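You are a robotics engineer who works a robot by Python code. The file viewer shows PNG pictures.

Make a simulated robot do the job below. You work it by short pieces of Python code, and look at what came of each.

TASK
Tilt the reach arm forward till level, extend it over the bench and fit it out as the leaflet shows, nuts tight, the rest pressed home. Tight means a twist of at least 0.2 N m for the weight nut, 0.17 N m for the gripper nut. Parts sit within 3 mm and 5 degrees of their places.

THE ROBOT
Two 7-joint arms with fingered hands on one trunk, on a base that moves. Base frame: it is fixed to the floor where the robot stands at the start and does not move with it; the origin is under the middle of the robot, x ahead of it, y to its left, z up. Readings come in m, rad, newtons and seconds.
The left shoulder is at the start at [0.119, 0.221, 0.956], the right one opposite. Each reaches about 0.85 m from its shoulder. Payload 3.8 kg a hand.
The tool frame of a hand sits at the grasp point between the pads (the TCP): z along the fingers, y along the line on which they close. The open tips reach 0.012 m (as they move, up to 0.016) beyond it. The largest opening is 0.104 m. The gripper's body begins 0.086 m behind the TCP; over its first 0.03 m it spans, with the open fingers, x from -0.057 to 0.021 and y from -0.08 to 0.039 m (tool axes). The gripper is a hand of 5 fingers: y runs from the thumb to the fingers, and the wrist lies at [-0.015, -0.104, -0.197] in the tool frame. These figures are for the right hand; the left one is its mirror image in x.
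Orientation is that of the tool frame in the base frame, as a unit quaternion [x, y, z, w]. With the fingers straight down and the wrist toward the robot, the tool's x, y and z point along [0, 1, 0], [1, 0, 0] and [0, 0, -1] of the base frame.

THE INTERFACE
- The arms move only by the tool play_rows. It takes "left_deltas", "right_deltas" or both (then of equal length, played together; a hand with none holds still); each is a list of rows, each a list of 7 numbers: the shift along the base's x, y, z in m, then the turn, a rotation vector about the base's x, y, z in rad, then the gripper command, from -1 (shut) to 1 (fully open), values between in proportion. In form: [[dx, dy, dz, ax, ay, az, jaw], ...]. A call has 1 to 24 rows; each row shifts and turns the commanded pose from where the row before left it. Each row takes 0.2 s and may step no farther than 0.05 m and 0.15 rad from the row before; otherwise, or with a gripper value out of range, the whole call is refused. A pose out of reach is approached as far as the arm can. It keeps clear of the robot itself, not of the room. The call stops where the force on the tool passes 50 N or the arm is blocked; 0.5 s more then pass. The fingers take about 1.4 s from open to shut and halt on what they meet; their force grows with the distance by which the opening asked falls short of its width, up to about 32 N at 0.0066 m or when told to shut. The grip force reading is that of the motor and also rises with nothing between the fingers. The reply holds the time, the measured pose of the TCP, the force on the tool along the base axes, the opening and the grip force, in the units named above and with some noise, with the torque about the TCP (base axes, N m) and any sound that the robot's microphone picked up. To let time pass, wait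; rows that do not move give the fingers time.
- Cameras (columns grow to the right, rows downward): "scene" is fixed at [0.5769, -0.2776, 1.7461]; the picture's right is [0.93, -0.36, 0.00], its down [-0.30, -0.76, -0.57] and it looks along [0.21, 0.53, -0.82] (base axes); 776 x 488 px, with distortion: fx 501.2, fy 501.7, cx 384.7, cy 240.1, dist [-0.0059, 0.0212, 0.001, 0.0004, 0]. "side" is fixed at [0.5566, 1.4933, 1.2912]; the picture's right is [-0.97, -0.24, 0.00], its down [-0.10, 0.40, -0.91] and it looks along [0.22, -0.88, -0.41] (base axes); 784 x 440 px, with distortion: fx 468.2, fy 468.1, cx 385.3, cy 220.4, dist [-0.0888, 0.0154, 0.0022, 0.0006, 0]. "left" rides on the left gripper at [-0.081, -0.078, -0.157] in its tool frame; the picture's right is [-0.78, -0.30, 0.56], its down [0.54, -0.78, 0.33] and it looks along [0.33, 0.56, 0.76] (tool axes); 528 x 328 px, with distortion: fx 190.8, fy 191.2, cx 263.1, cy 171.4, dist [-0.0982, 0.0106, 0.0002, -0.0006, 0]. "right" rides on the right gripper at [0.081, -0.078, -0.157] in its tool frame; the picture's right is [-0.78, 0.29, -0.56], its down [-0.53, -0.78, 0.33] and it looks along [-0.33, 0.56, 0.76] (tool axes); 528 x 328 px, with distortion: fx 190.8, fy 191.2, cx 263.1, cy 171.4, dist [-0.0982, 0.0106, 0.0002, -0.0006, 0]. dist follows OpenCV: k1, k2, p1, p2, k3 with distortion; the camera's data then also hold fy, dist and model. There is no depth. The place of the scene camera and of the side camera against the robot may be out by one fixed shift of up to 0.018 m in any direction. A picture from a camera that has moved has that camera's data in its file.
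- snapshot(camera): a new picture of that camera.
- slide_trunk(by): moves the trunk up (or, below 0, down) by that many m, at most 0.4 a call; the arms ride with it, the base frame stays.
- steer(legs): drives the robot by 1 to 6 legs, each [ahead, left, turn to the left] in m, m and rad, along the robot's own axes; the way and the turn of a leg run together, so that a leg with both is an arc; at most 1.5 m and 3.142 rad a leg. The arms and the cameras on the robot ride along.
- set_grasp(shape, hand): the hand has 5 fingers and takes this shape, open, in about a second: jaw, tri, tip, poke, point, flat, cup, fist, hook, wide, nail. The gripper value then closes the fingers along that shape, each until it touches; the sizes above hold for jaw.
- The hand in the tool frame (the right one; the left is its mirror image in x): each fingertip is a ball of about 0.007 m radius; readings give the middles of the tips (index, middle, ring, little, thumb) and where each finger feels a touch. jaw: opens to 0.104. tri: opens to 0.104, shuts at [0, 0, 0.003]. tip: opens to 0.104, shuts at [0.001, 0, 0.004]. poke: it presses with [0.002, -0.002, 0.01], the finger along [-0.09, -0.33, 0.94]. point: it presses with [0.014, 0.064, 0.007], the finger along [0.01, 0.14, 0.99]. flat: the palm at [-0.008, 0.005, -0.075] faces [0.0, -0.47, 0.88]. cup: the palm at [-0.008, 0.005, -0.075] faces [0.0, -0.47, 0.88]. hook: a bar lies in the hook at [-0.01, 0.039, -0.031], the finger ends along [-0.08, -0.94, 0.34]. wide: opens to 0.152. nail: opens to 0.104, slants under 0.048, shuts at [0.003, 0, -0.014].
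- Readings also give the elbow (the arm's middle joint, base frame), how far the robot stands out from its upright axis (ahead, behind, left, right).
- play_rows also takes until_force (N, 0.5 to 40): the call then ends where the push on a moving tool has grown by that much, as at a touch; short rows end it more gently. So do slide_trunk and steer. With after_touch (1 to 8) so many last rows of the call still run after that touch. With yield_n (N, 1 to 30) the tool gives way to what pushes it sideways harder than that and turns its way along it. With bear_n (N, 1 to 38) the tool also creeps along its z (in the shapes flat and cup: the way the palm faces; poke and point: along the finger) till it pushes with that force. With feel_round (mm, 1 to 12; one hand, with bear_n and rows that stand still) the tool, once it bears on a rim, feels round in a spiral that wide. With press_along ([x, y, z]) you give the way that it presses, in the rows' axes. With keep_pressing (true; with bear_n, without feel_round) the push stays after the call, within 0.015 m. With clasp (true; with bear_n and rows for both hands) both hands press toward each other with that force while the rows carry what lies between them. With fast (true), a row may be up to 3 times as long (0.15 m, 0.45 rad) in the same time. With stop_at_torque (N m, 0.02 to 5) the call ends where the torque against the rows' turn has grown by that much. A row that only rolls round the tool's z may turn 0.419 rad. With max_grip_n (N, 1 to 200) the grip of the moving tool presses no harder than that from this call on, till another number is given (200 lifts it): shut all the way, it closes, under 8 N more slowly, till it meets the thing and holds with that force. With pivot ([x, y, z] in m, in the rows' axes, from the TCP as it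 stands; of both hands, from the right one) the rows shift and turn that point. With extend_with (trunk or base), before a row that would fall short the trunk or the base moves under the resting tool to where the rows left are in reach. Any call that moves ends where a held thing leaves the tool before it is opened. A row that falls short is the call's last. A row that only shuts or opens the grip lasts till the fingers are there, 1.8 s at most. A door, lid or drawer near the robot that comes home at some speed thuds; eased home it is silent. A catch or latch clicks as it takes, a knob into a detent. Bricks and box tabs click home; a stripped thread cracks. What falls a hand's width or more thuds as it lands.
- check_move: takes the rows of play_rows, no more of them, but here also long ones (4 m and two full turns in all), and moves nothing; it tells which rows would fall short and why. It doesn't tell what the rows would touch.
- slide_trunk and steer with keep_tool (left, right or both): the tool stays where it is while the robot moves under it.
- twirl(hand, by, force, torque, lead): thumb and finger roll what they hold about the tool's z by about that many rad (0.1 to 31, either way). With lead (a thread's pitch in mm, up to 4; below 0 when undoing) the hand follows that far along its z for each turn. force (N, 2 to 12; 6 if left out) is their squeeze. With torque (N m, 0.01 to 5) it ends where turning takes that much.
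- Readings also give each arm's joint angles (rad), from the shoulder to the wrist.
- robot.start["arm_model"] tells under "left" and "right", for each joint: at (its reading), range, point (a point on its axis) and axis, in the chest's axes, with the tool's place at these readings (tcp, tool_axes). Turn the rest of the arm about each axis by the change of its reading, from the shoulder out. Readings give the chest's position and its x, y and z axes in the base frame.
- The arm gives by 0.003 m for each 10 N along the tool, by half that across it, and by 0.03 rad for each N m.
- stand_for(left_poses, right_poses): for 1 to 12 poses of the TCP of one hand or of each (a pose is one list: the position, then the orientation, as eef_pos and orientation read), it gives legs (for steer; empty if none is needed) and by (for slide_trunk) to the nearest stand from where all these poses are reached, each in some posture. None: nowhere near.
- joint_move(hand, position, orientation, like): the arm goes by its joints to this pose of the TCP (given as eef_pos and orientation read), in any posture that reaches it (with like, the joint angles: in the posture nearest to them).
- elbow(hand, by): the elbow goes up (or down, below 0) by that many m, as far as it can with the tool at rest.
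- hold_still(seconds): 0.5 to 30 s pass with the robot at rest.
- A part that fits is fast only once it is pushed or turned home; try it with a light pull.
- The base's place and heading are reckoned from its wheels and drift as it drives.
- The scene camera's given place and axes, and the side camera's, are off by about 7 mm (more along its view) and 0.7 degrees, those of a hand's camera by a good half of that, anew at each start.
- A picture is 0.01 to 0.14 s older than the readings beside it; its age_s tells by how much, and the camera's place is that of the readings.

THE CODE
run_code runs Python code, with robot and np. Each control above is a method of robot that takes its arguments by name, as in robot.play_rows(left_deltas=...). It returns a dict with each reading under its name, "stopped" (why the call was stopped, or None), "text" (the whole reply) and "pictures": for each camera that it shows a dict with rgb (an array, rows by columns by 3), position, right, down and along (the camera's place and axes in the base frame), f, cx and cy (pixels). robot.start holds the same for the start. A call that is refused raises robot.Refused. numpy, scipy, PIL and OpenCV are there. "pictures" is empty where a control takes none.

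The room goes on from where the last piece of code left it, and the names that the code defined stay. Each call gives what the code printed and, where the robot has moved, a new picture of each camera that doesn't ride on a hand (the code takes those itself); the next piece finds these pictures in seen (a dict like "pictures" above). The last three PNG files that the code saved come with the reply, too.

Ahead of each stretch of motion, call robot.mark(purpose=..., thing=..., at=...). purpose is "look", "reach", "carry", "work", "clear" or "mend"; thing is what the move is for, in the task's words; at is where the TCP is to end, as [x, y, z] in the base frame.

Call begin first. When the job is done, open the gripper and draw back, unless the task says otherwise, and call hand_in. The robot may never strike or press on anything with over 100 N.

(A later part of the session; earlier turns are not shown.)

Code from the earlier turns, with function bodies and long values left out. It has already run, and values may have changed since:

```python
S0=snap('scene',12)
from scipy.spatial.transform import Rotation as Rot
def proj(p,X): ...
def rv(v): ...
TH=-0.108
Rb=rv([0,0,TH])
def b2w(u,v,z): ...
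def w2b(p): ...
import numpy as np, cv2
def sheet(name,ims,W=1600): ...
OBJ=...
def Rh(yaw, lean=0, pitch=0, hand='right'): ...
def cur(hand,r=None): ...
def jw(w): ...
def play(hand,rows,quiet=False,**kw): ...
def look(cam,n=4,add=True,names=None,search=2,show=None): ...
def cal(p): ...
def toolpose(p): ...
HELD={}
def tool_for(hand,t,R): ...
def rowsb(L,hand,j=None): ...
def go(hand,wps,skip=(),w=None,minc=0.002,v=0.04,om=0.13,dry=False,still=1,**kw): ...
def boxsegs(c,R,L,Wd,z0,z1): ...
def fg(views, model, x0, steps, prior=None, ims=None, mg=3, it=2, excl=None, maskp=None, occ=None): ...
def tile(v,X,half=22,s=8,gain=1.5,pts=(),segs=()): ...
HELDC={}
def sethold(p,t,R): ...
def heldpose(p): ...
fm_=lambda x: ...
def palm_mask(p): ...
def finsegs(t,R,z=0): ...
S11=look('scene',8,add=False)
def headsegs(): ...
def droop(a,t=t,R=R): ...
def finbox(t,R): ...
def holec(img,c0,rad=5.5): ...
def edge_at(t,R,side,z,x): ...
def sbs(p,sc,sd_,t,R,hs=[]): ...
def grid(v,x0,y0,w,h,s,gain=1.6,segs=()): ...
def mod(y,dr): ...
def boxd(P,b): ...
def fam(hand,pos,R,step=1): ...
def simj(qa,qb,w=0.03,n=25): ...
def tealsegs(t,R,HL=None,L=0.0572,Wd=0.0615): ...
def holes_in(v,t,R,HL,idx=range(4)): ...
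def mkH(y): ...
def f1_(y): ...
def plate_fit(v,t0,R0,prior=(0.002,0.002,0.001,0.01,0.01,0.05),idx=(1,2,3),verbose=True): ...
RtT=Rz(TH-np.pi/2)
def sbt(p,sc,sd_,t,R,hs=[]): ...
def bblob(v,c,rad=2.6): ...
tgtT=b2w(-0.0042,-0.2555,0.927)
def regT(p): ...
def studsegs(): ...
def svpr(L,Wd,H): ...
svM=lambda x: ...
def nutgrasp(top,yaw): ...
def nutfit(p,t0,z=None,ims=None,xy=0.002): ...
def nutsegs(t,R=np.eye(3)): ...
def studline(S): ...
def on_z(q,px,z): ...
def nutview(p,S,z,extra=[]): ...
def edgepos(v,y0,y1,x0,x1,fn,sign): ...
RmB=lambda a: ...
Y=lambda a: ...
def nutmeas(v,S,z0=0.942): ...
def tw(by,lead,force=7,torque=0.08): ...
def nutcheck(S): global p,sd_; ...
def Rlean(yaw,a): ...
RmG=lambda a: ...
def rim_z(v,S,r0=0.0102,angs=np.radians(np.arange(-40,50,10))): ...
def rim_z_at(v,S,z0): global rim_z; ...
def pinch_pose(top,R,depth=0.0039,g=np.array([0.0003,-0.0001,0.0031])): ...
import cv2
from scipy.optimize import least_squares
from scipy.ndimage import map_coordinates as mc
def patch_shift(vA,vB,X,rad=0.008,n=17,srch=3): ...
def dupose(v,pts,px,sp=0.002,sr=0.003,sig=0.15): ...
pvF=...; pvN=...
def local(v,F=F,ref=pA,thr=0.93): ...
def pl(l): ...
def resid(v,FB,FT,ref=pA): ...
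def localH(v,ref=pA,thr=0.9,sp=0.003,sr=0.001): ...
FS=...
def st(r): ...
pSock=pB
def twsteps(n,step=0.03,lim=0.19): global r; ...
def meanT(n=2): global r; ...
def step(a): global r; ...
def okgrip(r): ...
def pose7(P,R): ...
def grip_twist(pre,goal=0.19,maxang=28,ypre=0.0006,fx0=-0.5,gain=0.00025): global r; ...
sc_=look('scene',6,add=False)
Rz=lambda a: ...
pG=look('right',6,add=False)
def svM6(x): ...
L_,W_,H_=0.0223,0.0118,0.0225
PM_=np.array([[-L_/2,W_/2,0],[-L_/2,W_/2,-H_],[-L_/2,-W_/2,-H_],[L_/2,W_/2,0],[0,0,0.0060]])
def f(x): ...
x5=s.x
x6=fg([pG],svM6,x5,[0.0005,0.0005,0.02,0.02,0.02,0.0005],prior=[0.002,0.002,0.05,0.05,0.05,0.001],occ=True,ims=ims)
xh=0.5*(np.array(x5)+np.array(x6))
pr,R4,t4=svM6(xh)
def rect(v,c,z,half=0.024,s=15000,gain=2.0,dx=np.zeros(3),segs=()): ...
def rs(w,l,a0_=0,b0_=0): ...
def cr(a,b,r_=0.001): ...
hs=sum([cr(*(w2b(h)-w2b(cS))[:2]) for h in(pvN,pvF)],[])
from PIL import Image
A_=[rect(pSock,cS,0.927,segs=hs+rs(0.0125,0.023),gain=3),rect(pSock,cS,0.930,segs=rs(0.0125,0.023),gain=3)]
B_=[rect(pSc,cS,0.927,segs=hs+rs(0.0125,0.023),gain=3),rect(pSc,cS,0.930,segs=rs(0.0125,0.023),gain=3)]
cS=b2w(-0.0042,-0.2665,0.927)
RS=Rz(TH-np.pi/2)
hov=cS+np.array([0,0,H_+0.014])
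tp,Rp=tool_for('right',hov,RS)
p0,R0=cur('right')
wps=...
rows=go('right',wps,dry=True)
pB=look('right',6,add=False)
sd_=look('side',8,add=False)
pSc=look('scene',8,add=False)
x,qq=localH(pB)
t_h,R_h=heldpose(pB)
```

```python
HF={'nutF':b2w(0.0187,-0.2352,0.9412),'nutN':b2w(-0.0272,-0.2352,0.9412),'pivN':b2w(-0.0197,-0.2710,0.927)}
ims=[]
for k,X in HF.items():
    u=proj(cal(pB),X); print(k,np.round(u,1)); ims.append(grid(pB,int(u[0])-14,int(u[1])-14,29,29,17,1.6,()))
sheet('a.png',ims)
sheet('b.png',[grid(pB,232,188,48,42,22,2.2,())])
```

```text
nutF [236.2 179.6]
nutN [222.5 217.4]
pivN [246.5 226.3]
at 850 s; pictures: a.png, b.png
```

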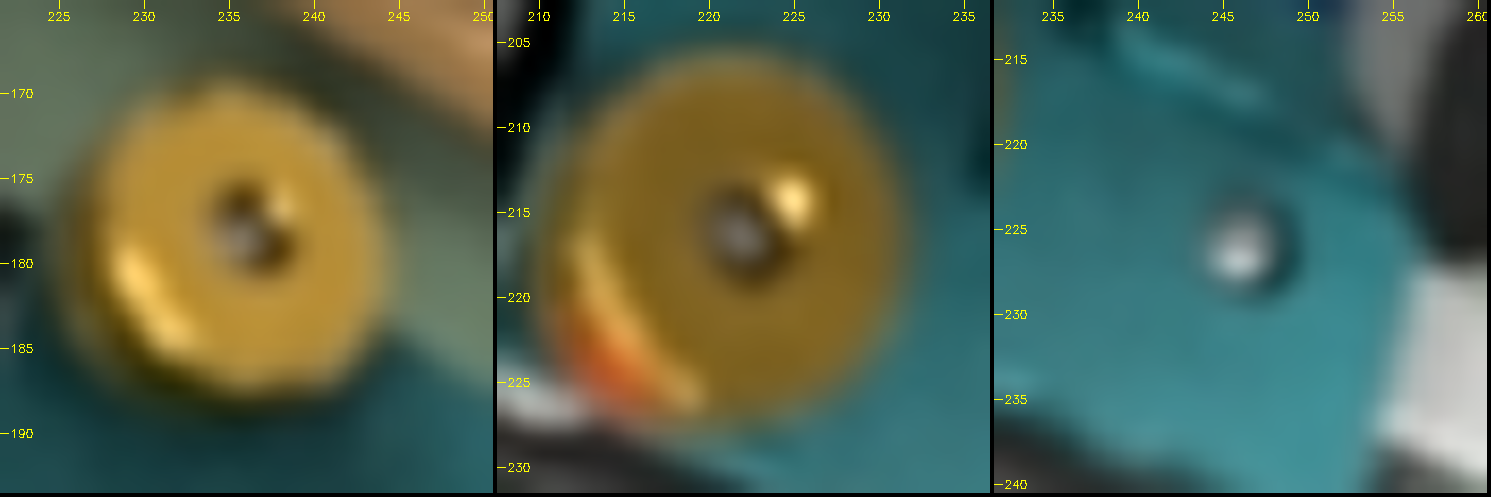

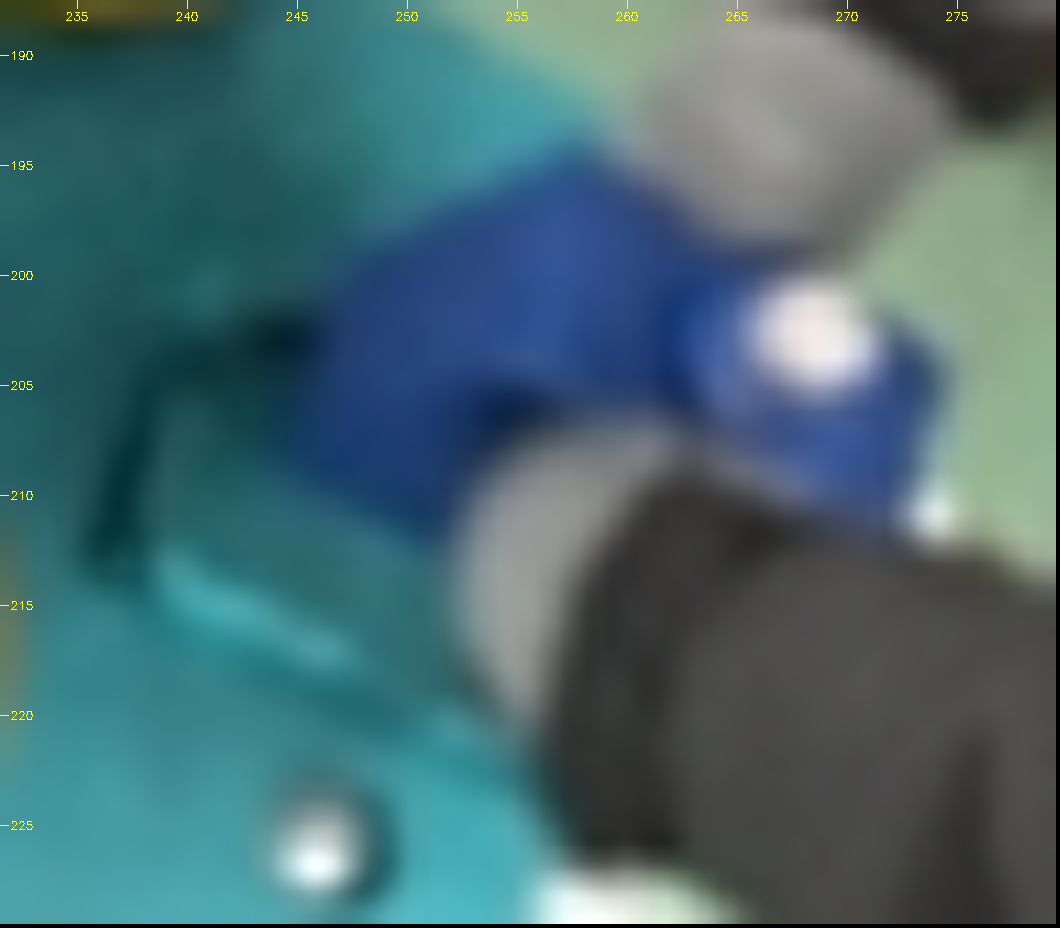

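```python
x,qq,e=dupose(pB,list(HF.values()),[np.array(a) for a in[(236.4,178.1),(222.5,216.4),(246.5,226.0)]],sp=0.0012,sr=0.003,sig=0.3); print(np.round(Rb.T@x[:3]*1e3,2),np.round(Rb.T@x[3:]*1e3,1),e)
q=cal(pB); tt,RR=toolpose(pB)
def svH(y):   # pose in tool frame: bottom centre and small turn
    R=RR@Rot.from_rotvec(y[3:6]).as_matrix()@np.diag([-1,1,-1.]); b=tt+RR@y[:3]; return (svpr(L_,W_,H_),R,b+R[:,2]*H_)
y0=np.array([0,0.0015,0.0204,np.radians(3),np.radians(0.8),np.radians(-3.2)])
px=np.array([(257.9,193.8),(247.5,199.4),(244.4,209.0),(274.8,203.4),(268.7,202.7)])
def f(y):
    pr,R,t=svH(y); return np.r_[(np.array([proj(q,t+R@m) for m in PM_])-px).ravel()/0.35,(y[2]-0.0204)/0.0007,y[3:5]/0.1]
yc=least_squares(f,y0,x_scale=[1e-3]*3+[.03]*3).x
ims=[]; yp=fg([pB],svH,y0,[0.0005]*3+[0.02]*3,prior=[0.002,0.002,0.0007,0.06,0.06,0.06],occ=True,ims=ims)
for y in(yc,yp):
    pr,R,t=svH(y); b=t-R[:,2]*H_; print(np.round(y[:3]*1e3,1),np.round(np.degrees(y[3:]),1),'bottom in head frame',np.round(w2b(b+x[:3]),4),'tilt/yaw off',np.round(np.degrees(Rb.T@Rot.from_matrix(R@RS.T).as_rotvec()),1))
sheet('a.png',ims)
```

```text
[-0.3  -0.82 -1.47] [-0.7  0.   1.1] [-0.11  0.46 -0.01  0.06  0.1  -0.46]
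x [ 0.0008  0.0014  0.0205  0.0513  0.0484 -0.0566] sd [ 0.62  0.69  0.73 22.85 20.82 23.9 ] rms 5.3
[-0.3  1.6 20.3] [ 1.6 -1.2 -2.8] bottom in head frame [-0.0024 -0.2679  0.9394] tilt/yaw off [-2.2 -1.9 -0.7]
[ 0.8  1.4 20.5] [ 2.9  2.8 -3.2] bottom in head frame [-0.0026 -0.2668  0.9392] tilt/yaw off [ 1.8 -0.7 -0.1]
at 850 s; pictures: a.png
```

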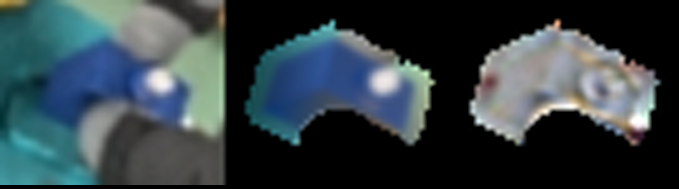

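```python
ym=0.5*(yc+yp); pr,R,t_=svH(ym); b=t_-R[:,2]*H_
w=Rb@np.radians([0.1,1.1,0.3]); db=Rb@np.array([-0.0017,0.0006,-0.0060])
d=db+(Rot.from_rotvec(w).as_matrix()-np.eye(3))@(tt-b)
r=play('right',[[float(v_) for v_ in np.r_[d[:2]*a,d[2]*c,w*a,-1]] for a,c in[(0.5,0.3),(0.5,0.4),(0,0.3)]]+[[0,0,0,0,0,0,-1]]*2)
pB1=pB; x1=x.copy(); pB=look('right',6,add=False); tt,RR=toolpose(pB); q=cal(pB)
pts=[];pxs=[]
for k,X in HF.items():
    d_,c=patch_shift(pB1,pB,X-x1[:3],0.006); pts.append(X); pxs.append(proj(q,X-x1[:3])+d_); print(k,np.round(d_,2),round(c,3))
x,qq,e=dupose(pB,pts,pxs,sp=0.002,sr=0.002,sig=0.2); print(np.round(Rb.T@x[:3]*1e3,2),np.round(Rb.T@x[3:]*1e3,1),e)
pr,R,t_=svH(ym); b=t_-R[:,2]*H_; print('bottom in head frame',np.round(w2b(b+x[:3]),4),'off',np.round(np.degrees(Rb.T@Rot.from_matrix(R@RS.T).as_rotvec()),1))
sheet('a.png',[tile(pB,b,24,15,2.2,segs=boxsegs(t_,R,L_,W_,-H_,0)+boxsegs(cS-x[:3],RS,0.025,0.0137,0,0.003)),tile(pB,b,24,15,2.2)])
```

```text
right t 850.7  | b [-0.0075 -0.2659  0.9541] yaw -2.9 z [ 0.04  -0.024 -0.999] F [ 0.5  0.6 -0.1] Fm [ 0.1  0.  -0.1] T [-0.02  0.01  0.  ] w 0.014 g 27.8 tips [[1.1, 12.5, 3.0], [-0.1, -9.1, 0.9]] elb [-0.37 -0.45  1.03] q [ 0.91  1.02 -0.57  1.99  0.82 -1.44  0.7 ]
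   > right_touch: [[0.0022, 0.0076, 0.0021], -, -, -, [-0.0007, -0.0054, 0.0021]]
nutF [-0.94  0.95] 0.943
nutN [-0.    0.57] 0.38
pivN [-0.7   0.73] 0.933
[-0.44 -0.06  1.05] [-0.2 -1.  -0.7] [ 0.38  0.08 -0.41  0.13  0.09 -0.23]
bottom in head frame [-0.006  -0.2661  0.9349] off [-0.3 -0.1  0.1]
at 851 s; pictures: scene, side, a.png
```

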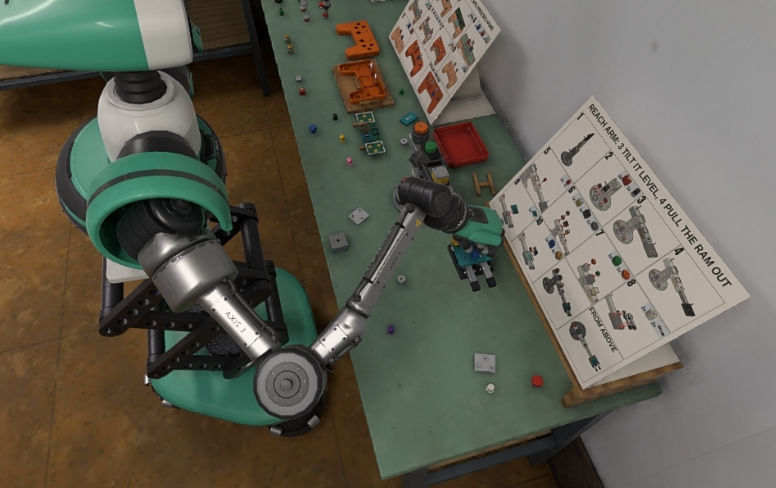

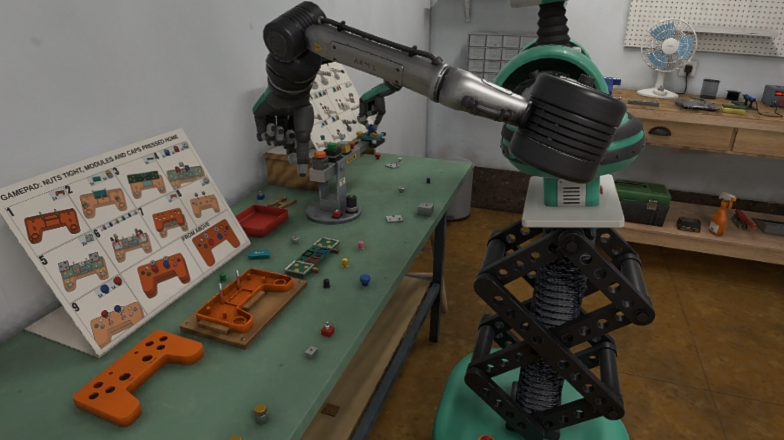

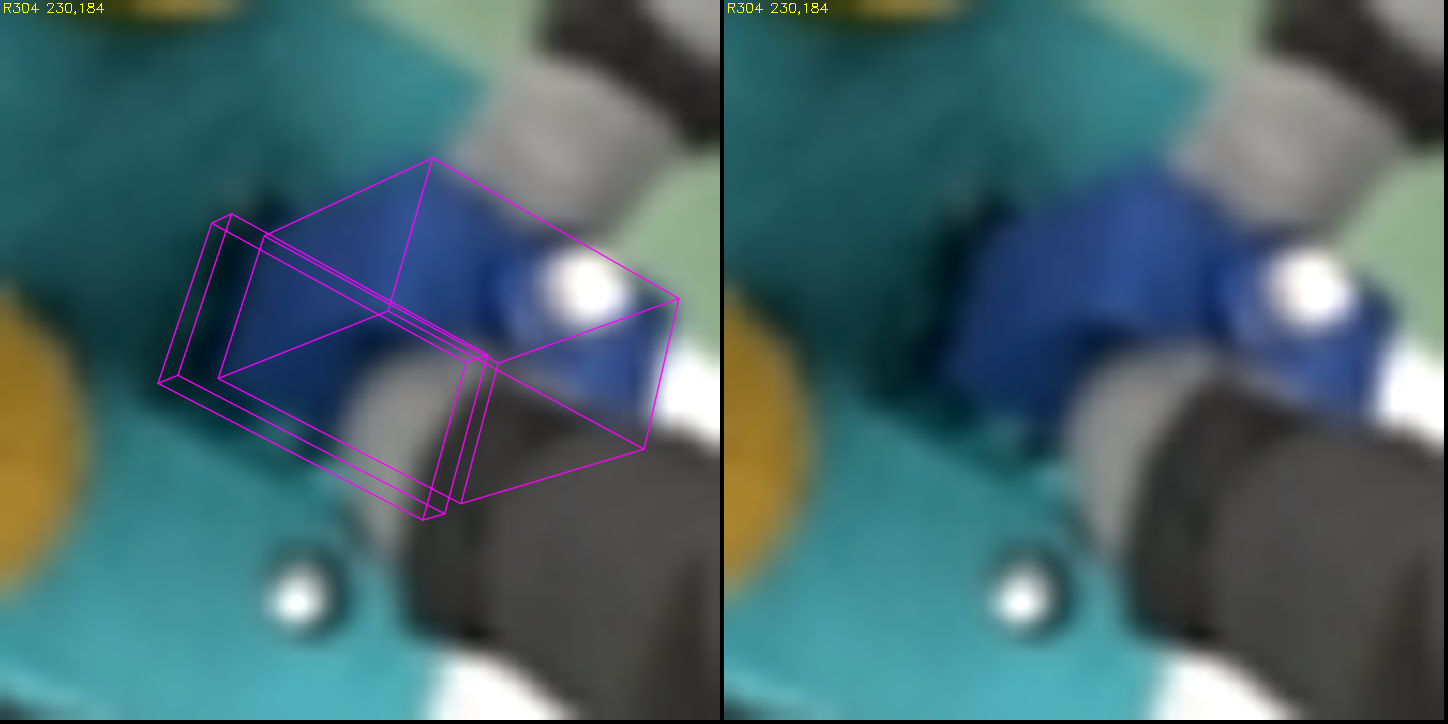

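```python
for v,pxh,pxF in((pB1,(246.5,226.0),(236.4,178.1)),(pB,None,None)):
    q=cal(v); tt,RR=toolpose(v); pr,R,t_=svH(ym); b=t_-R[:,2]*H_
    if pxh is None: pxh=pxs[2]; pxF=pxs[0]; print(np.round(pxh,1),np.round(pxF,1))
    for dz in(-0.001,0,0.001):
        Hh=on_z(q,pxh,0.927+dz); Ff=on_z(q,pxF,0.9412+dz)
        print(v['name'],'dz',dz,'foot-socket by hole',np.round(((b-Hh)@Rb-(cS-HF['pivN'])@Rb)*1e3,1),'by nutF',np.round(((b-Ff)@Rb-(cS-HF['nutF'])@Rb)*1e3,1))
q=cal(pB); tt,RR=toolpose(pB)
```

```text
R301 dz -0.001 foot-socket by hole [ 1.3  0.5 14.8] by nutF [-0.5  0.  14.8]
R301 dz 0 foot-socket by hole [ 1.7 -0.1 13.8] by nutF [ 0.1 -0.3 13.8]
R301 dz 0.001 foot-socket by hole [ 2.  -0.6 12.8] by nutF [ 0.7 -0.7 12.8]
[250.1 222.6] [240.1 175. ]
R304 dz -0.001 foot-socket by hole [-1.4  0.3  7.8] by nutF [-1.5 -0.1  7.8]
R304 dz 0 foot-socket by hole [-1.1 -0.2  6.8] by nutF [-0.9 -0.5  6.8]
R304 dz 0.001 foot-socket by hole [-0.7 -0.7  5.8] by nutF [-0.3 -0.8  5.8]
at 851 s; pictures: none, as the robot has not moved
```

```python
rows=rowsb([(0.0008,0.0004,-0.001)]+[(0,0,-0.0013)]*7,'right',-1)
r=play('right',rows,until_force=3)
pB2=look('right',6,add=False); sd_=look('side',8,add=False); tt,RR=toolpose(pB2); pr,R,t_=svH(ym); b=t_-R[:,2]*H_; print('foot (reading frame)',np.round(w2b(b),4))
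sheet('a.png',[tile(pB2,b,24,15,2.2,segs=boxsegs(t_,R,L_,W_,-H_,0)),tile(pB2,b,24,15,2.6)])
```

```text
right t 852.2 STOP stopped in row 5 (right hand): the force on the tool changed by as much as was asked; the  | b [-0.0072 -0.2653  0.9501] yaw -2.9 z [ 0.04  -0.024 -0.999] F [ 0.2  0.3 -0.2]  T [0.05 0.02 0.02] w 0.0141 g 27.0 tips [[1.1, 12.5, 3.0], [-0.1, -9.1, 0.9]] elb [-0.37 -0.45  1.03] q [ 0.9   1.02 -0.58  1.99  0.82 -1.44  0.7 ]
   > right_touch: [[0.0018, 0.0081, 0.002], -, -, -, [-0.0004, -0.0047, 0.0017]]
foot (reading frame) [-0.0047 -0.2665  0.9302]
at 852 s; pictures: scene, side, a.png
```

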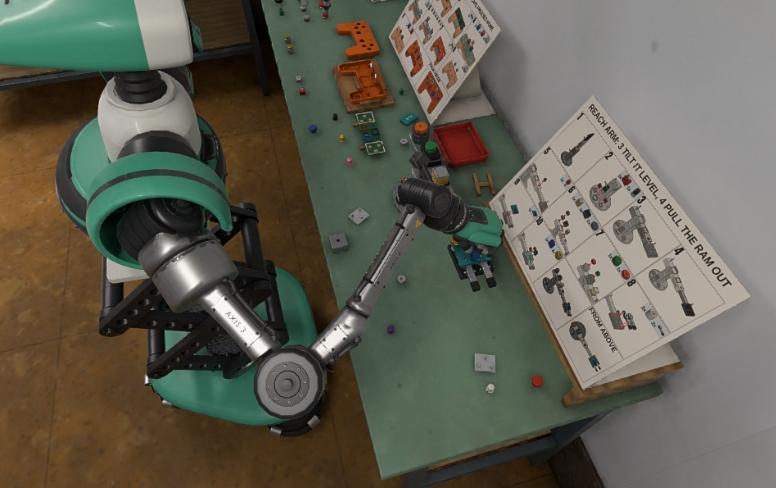

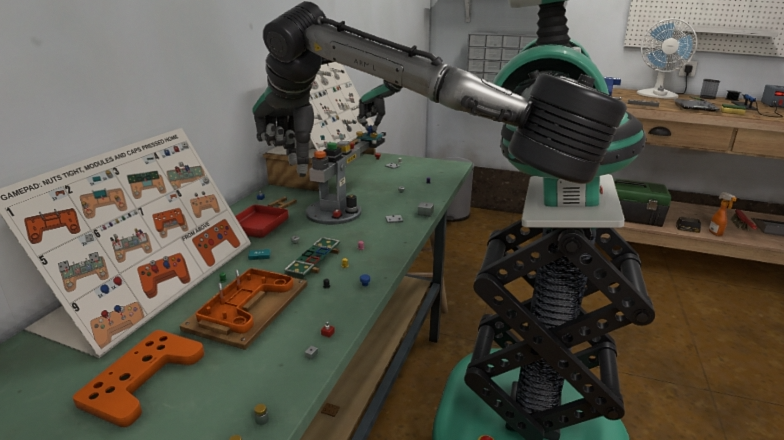

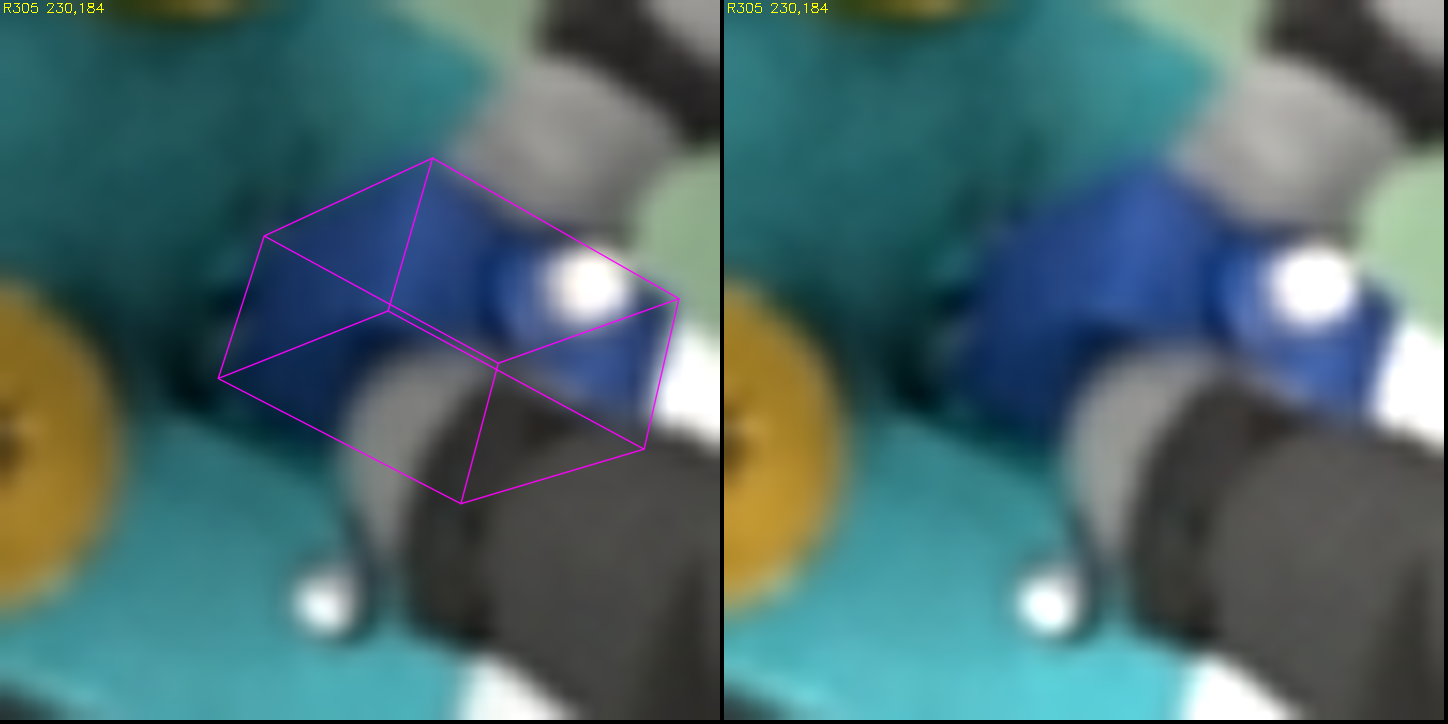

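```python
robot.mark(purpose='work',thing='blue servo',at=[float(v_) for v_ in cur('right')[0]-[0,0,0.003]])
r=play('right',rowsb([(0,0,-0.001)]*8,'right',-1),until_force=13)
print(r.get('heard'))
pB2=look('right',6,add=False); tt,RR=toolpose(pB2); pr,R,t_=svH(ym); b=t_-R[:,2]*H_; print('foot (reading frame)',np.round(w2b(b),4))
sheet('a.png',[tile(pB2,b,24,15,2.2,segs=boxsegs(t_,R,L_,W_,-H_,0)),tile(pB2,b,24,15,2.6)])
```

```text
right t 854.0  | b [-0.0076 -0.2659  0.9472] yaw -3.0 z [ 0.043 -0.019 -0.999] F [ 2.1 -1.4  7. ]  T [ 0.02 -0.09  0.02] w 0.014 g 27.3 tips [[1.1, 12.5, 3.0], [-0.1, -9.1, 0.9]] elb [-0.37 -0.45  1.03] q [ 0.89  1.02 -0.58  1.98  0.81 -1.43  0.7 ]
   > right_touch: [[0.0007, 0.0082, 0.0023], -, -, -, [0.0, -0.0055, 0.0009]]
   > heard: snap
snap
foot (reading frame) [-0.0052 -0.2654  0.9281]
at 854 s; pictures: scene, side, a.png
```

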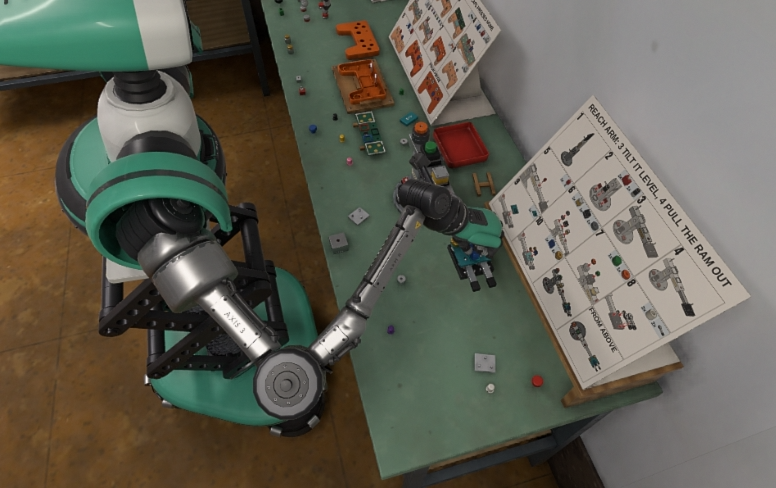

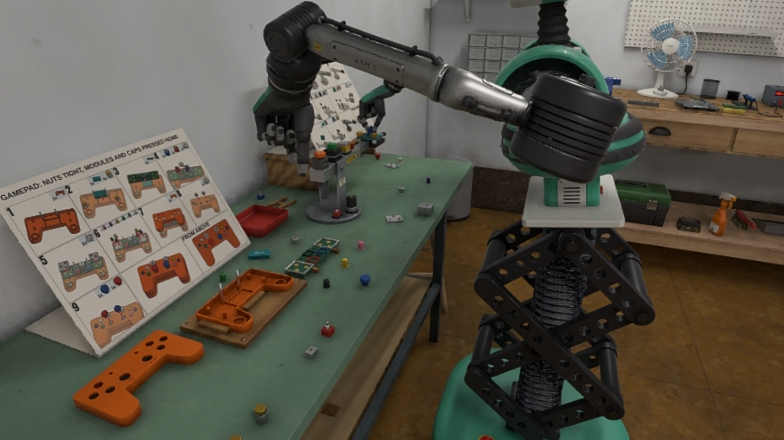

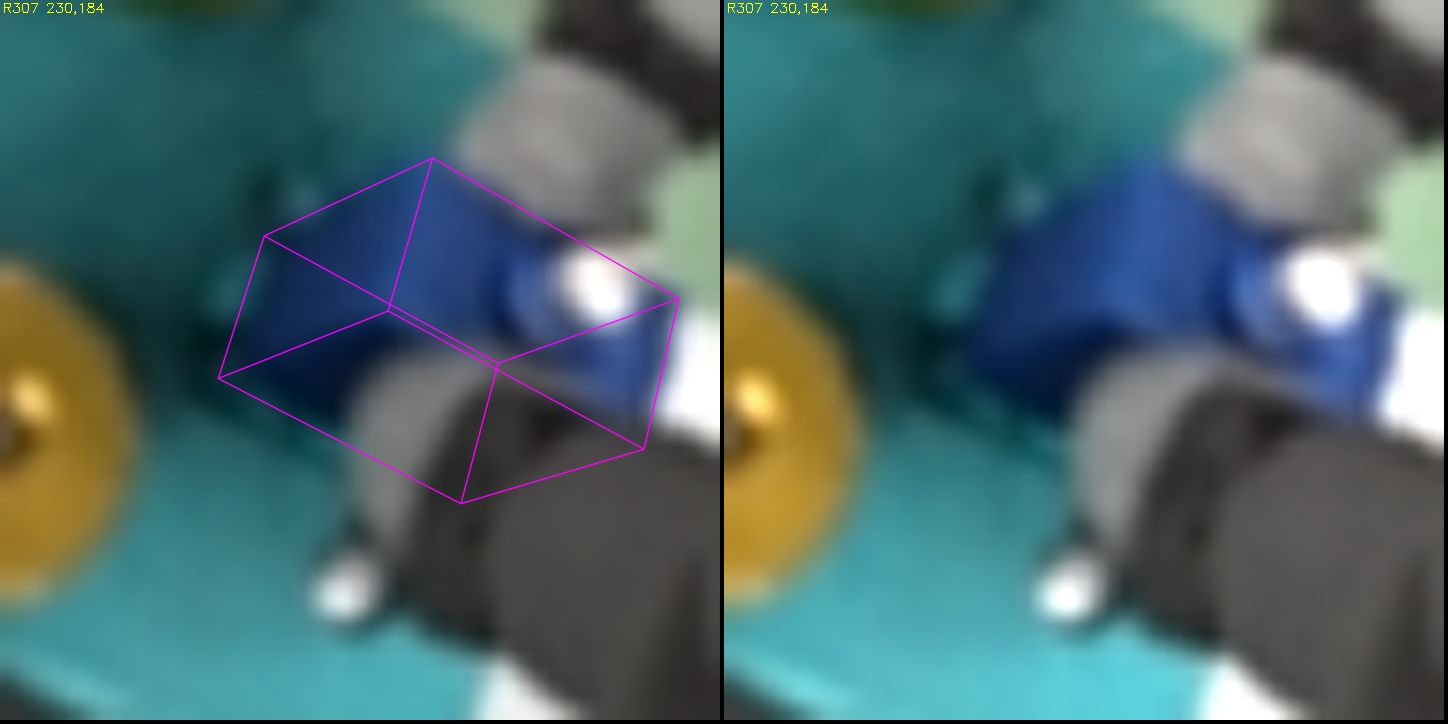

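```python
r=play('right',rowsb([(0,0,0.002),(0,0,0.002),(0,0,0.0015),(0,0,0.0015),(0,0,0),(0,0,0)],'right',-1))
print(r.get('heard'))
```

```text
right t 855.3  | b [-0.0073 -0.2654  0.9493] yaw -3.0 z [ 0.033 -0.02  -0.999] F [ 2.9 -2.2 -1.5] Fm [ 2.  -2.4 -1.3] T [-0.01 -0.04  0.  ] w 0.0137 g 27.1 tips [[1.1, 12.5, 3.0], [-0.1, -9.1, 0.9]] elb [-0.37 -0.45  1.03] q [ 0.9   1.02 -0.58  1.98  0.82 -1.44  0.7 ]
   > right_touch: [[0.0005, 0.0083, 0.0018], -, -, -, [-0.0007, -0.0043, 0.0013]]
None
at 855 s; pictures: scene, side
```

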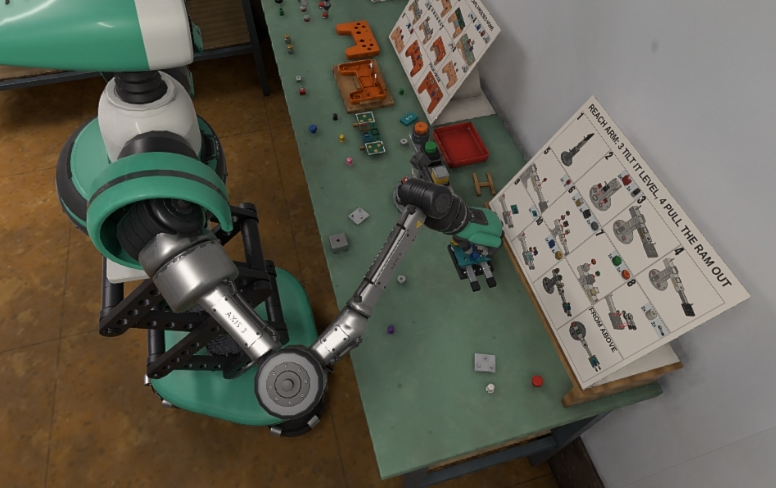

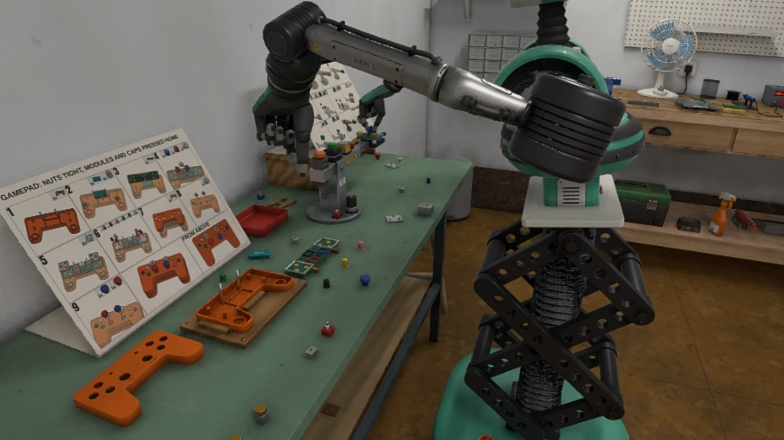

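```python
r=play('right',rowsb([(0.0005,-0.0007,0.0016),(0,0,0),(0,0,0)],'right',-1))
print(r.get('heard'))
```

```text
right t 856.0  | b [-0.0071 -0.2657  0.9496] yaw -3.0 z [ 0.033 -0.017 -0.999] F [-0.2 -1.4 -5.1] Fm [ 0.2 -1.2 -4.1] T [-0.01 -0.03  0.02] w 0.0136 g 26.8 tips [[1.1, 12.5, 3.0], [0.4, -9.6, 1.1]] elb [-0.37 -0.45  1.03] q [ 0.9   1.02 -0.57  1.98  0.82 -1.44  0.7 ]
   > right_touch: [[0.0016, 0.0088, 0.0021], -, -, -, [-0.0003, -0.0047, 0.0011]]
None
at 856 s; pictures: scene, side
```

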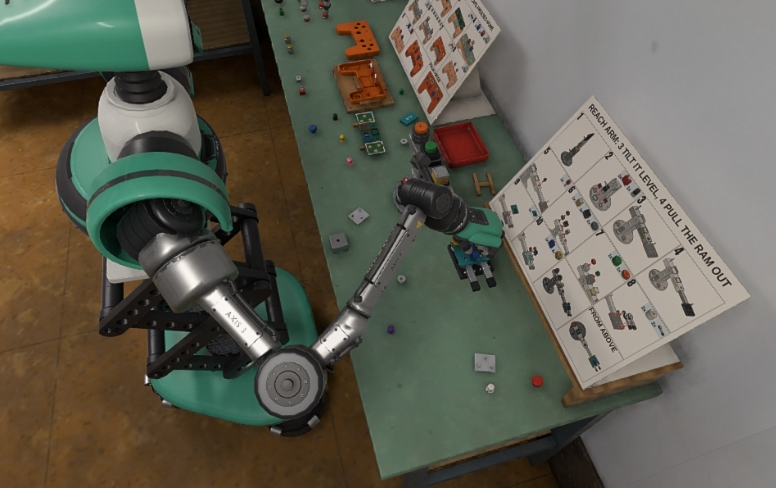

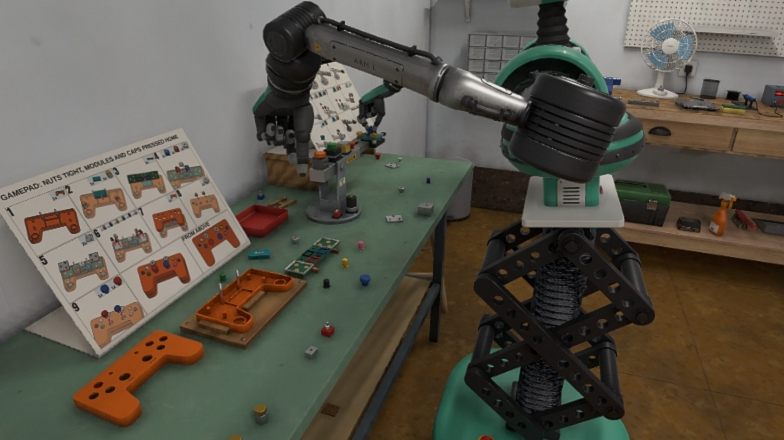

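```python
park=b2w(-0.17,-0.36,1.06)
robot.mark(purpose='clear',thing='blue servo',at=[float(v_) for v_ in park])
jo=jw(0.036)
r=play('right',rowsb([(0,0,-0.0018)],'right',-1)+[[0,0,0,0,0,0,jo]]+rowsb([(0,0,0.006),(0,0,0.012),(-0.002,-0.002,0.016),(-0.004,-0.004,0.014)],'right',jo),max_grip_n=200)
HELD.pop('right',None); HELDC.pop('right',None)
pF=look('right',8,add=False)
tS=cS+np.array([0,0,H_])
sheet('a.png',[tile(pF,cS,60,6.4,1.8,segs=boxsegs(tS,RS,L_,W_,-H_,0)+tealsegs(tgtT,RtT)+nutsegs(HF['nutF'])+nutsegs(HF['nutN'])),tile(pF,cS,60,6.4,1.8)])
Image.fromarray(np.clip(np.asarray(pF['rgb'],float)*1.3,0,255).astype(np.uint8)).resize((1320,820),Image.LANCZOS).save('b.png')
```

```text
right t 858.4  | b [-0.0144 -0.2715  0.9977] yaw -2.9 z [ 0.036 -0.017 -0.999] F [0.4 0.  0.6]  T [ 0.   -0.02  0.02] w 0.0361 g 0.0 tips [[0.3, 25.0, 3.3], [-0.2, -26.1, 2.6]] elb [-0.36 -0.45  1.04] q [ 0.99  1.02 -0.53  1.99  0.89 -1.55  0.67]
at 858 s; pictures: scene, side, a.png, b.png
```

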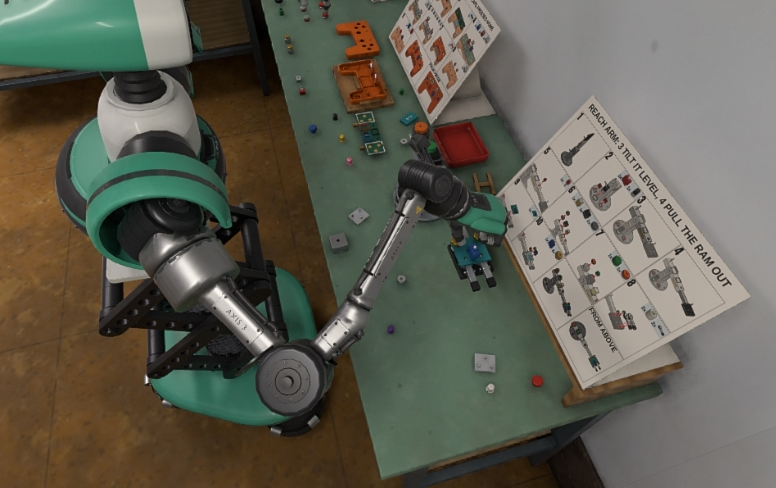

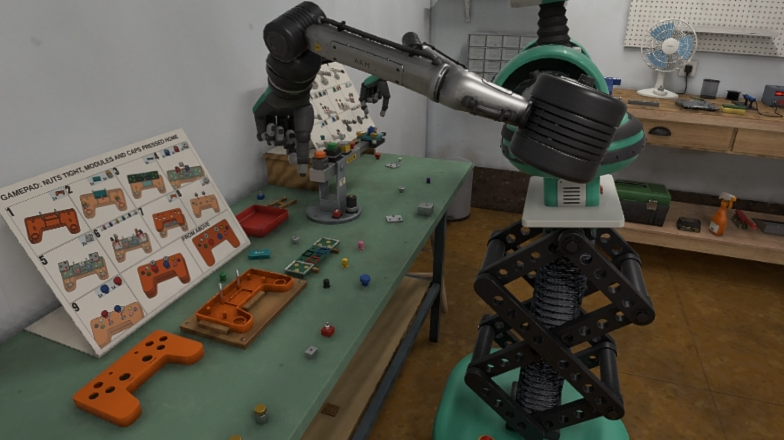

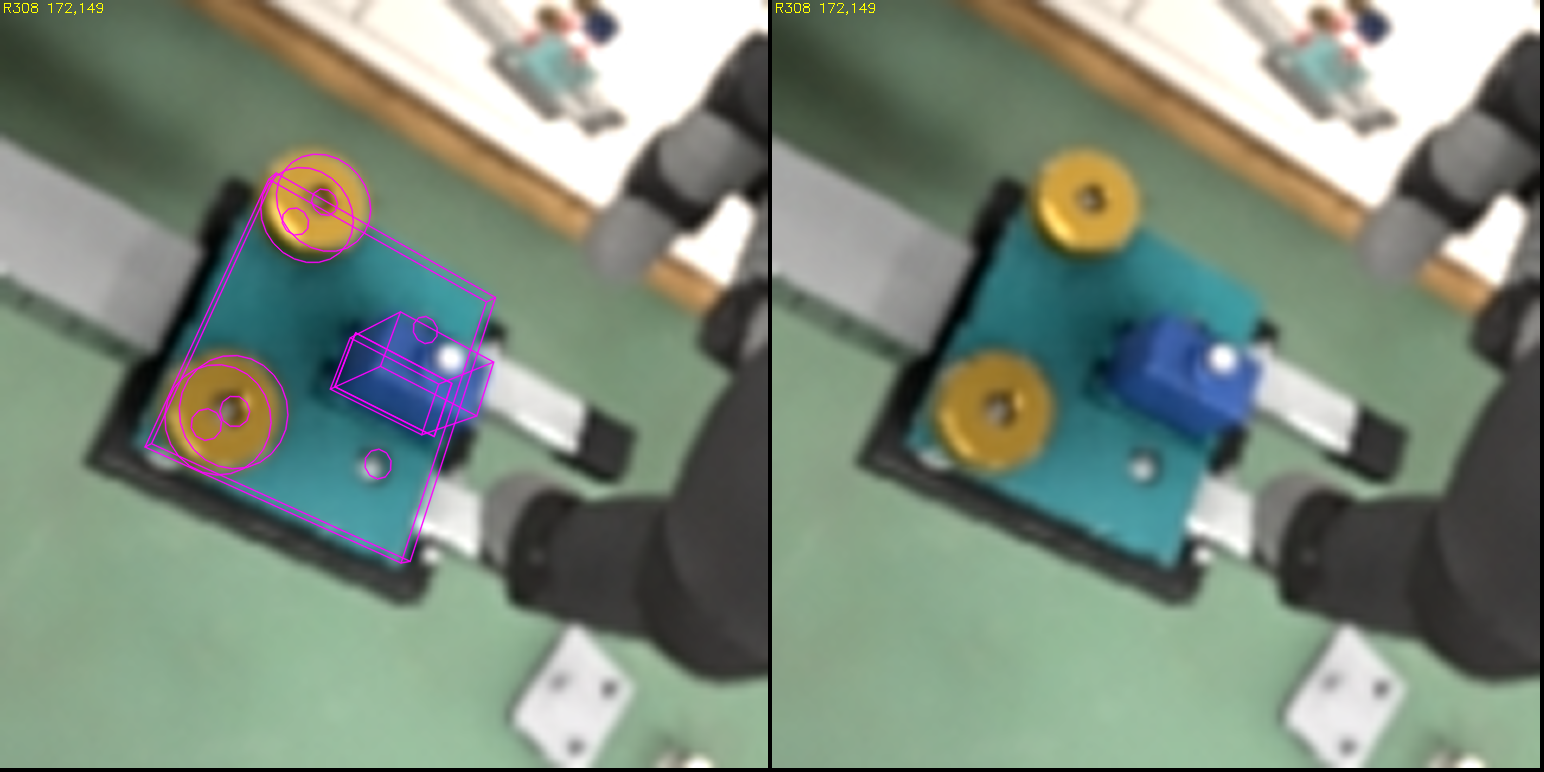

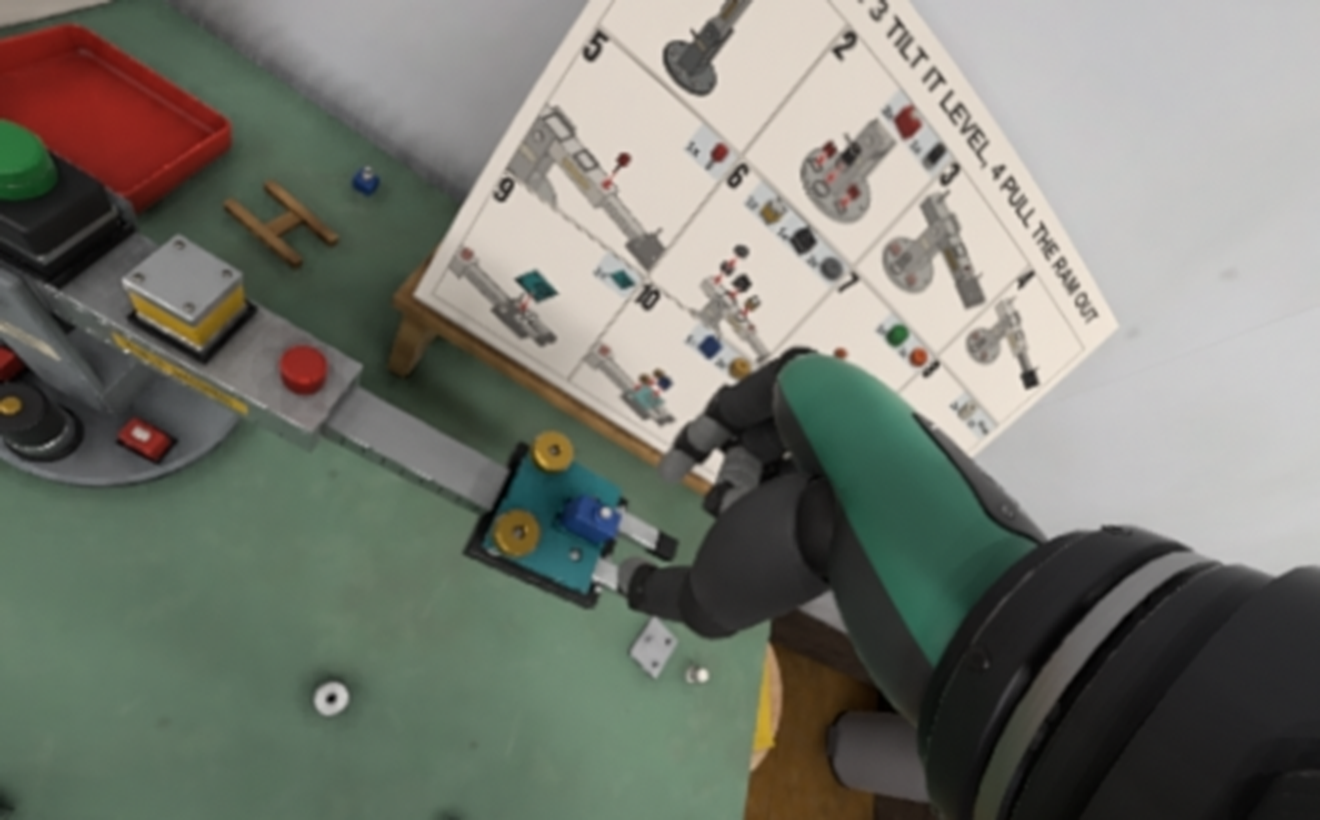

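```python
park=b2w(-0.17,-0.36,1.06)
robot.mark(purpose="clear", thing="servo", at=[float(x) for x in park])
p,R=cur('right')[:2]
print(w2b(p), park)
import inspect
```

```text
[-0.0144 -0.2715  0.9977] [0.7602 0.0664 1.06  ]
at 858 s; pictures: none, as the robot has not moved
```

```python
rows=go('right',[(park,Rh(0),1.0)],dry=True)
print(np.round(rows,4))
```

```text
rows 7 clear [('nutN', 56.0), ('nutF', 58.2), ('ssk', 60.7), ('studN', 61.8)] ik [0.5, 0.29, 0.21, 0.21]
check: every row is in reach
right fingertips at the last pose, as now bent (base frame): [[0.785, 0.063, 1.057], [0.755, 0.058, 1.109], [0.75, 0.042, 1.117], [0.748, 0.031, 1.123], [0.734, 0.069, 1.058]]
[[-0.01   -0.0043  0.0038  0.0013  0.0021  0.0031 -0.2284]
 [-0.026  -0.0112  0.0099  0.0035  0.0055  0.0081 -0.0224]
 [-0.031  -0.0134  0.0118  0.0042  0.0066  0.0097  0.2233]
 [-0.031  -0.0134  0.0118  0.0042  0.0066  0.0097  0.469 ]
 [-0.031  -0.0134  0.0118  0.0042  0.0066  0.0097  0.7147]
 [-0.026  -0.0112  0.0099  0.0035  0.0055  0.0081  0.9208]
 [-0.01   -0.0043  0.0038  0.0013  0.0021  0.0031  1.    ]
 [ 0.      0.      0.      0.      0.      0.      1.    ]]
at 858 s; pictures: scene, side
```

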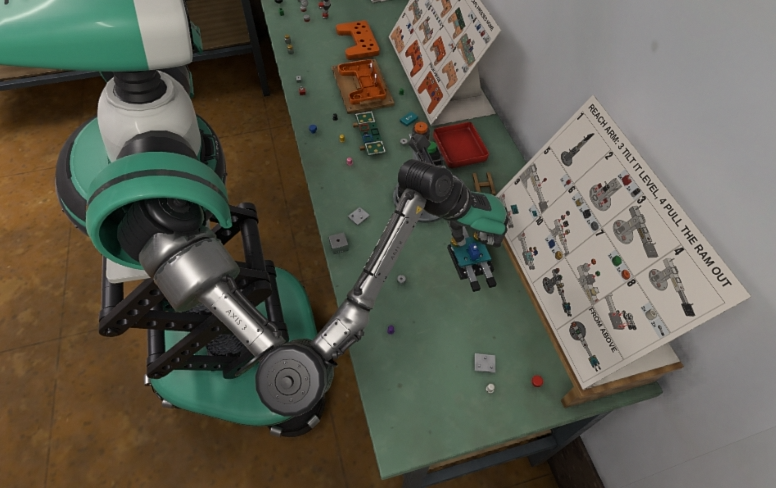

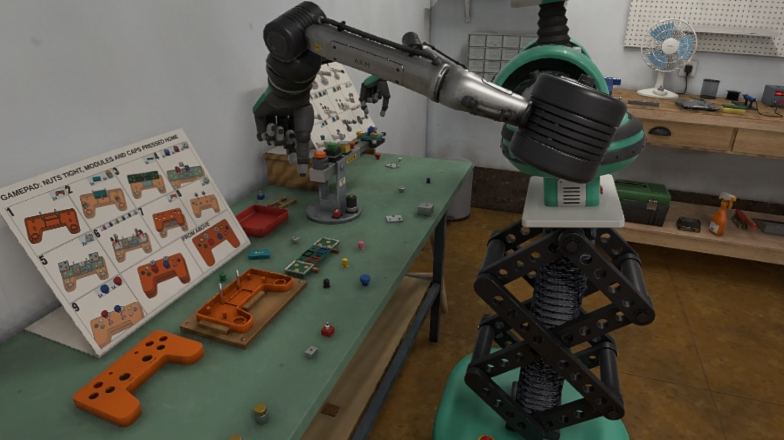

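```python
r=go('right',[(park,Rh(0),1.0)])
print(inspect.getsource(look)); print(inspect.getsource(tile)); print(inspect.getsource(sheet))
sc_=look('scene',6,add=False)
print({k:patch_shift(S11,sc_,*FS[k]) for k in FS})
```

```text
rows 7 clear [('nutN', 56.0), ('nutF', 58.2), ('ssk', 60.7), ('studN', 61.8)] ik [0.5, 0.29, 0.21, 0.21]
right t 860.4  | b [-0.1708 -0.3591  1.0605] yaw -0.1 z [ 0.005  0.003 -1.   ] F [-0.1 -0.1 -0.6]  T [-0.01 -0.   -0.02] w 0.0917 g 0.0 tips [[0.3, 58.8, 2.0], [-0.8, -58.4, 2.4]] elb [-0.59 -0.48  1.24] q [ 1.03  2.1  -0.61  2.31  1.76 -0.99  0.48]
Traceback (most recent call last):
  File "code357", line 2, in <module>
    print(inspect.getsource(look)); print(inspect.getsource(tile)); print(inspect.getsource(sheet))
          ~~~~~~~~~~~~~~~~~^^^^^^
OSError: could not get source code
at 860 s; pictures: scene, side
```

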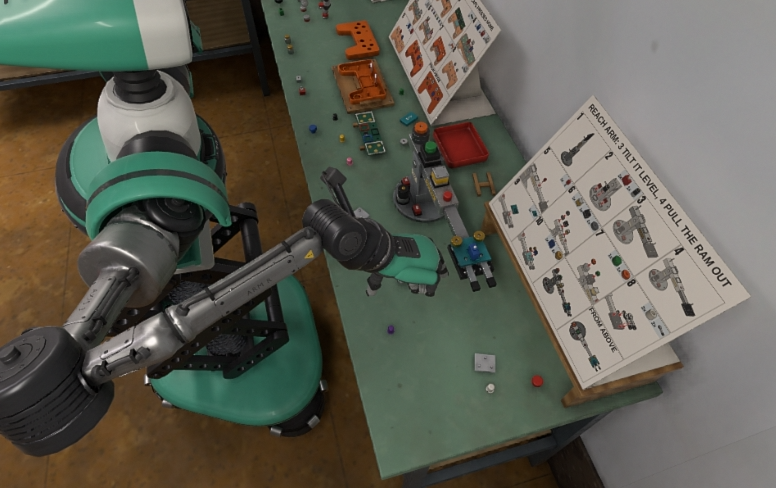

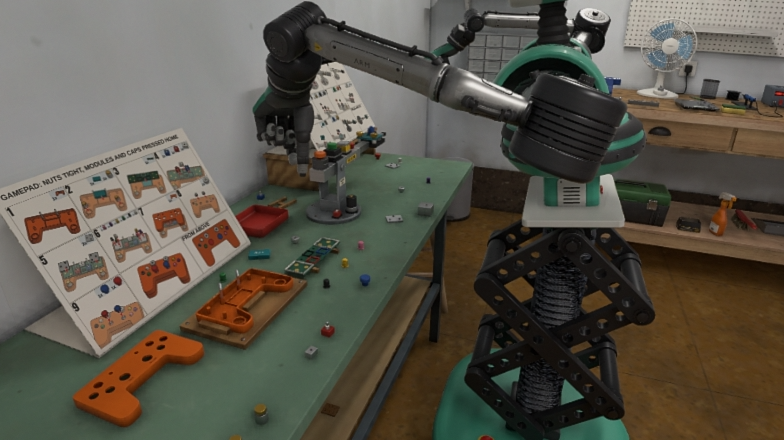

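```python
from PIL import Image
import cv2
sc_=look('scene',8,add=False)
for k in FS:
    try: print(k,patch_shift(S11,sc_,*FS[k]))
    except Exception as e: print(k,'err',e)
def arr(x):
    return np.clip(np.asarray(x['rgb'] if isinstance(x,dict) else x),0,255).astype(np.uint8)
a=arr(sc_); b=arr(S0)
def crop(im,x0,y0,x1,y1,s):
    return cv2.resize(im[y0:y1,x0:x1],None,fx=s,fy=s,interpolation=cv2.INTER_CUBIC)
Image.fromarray(np.hstack([crop(b,260,0,600,440,2),crop(a,260,0,600,440,2)])).save('fin_cmp.png')
Image.fromarray(np.hstack([crop(a,380,110,510,300,5),crop(a,490,150,680,387,4)[:950] if False else cv2.resize(a[150:387,490:680],(760,950),interpolation=cv2.INTER_CUBIC)])).save('fin_arm.png')
rr=look('right',4,add=False); ll=look('left',4,add=False)
Image.fromarray(np.vstack([crop(arr(rr),0,0,528,328,2),crop(arr(ll),0,0,528,328,2)])).save('fin_hands.png')
```

```text
pin (array([-0.2938, -0.4681]), np.float64(0.9799843546893551))
step (array([-0.1042, -0.0223]), np.float64(0.9641391029772893))
sw (array([-0.0892, -0.074 ]), np.float64(0.9489876444592604))
greynut (array([-0.2084, -1.9839]), np.float64(0.3798956441916228))
headc2 (array([ 0.1613, -0.0763]), np.float64(0.9929257798563675))
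headc3 (array([0.1089, 0.0066]), np.float64(0.993348881152424))
boomend (array([ 0.0243, -0.3429]), np.float64(0.9777390353474208))
at 864 s; pictures: fin_cmp.png, fin_arm.png, fin_hands.png
```

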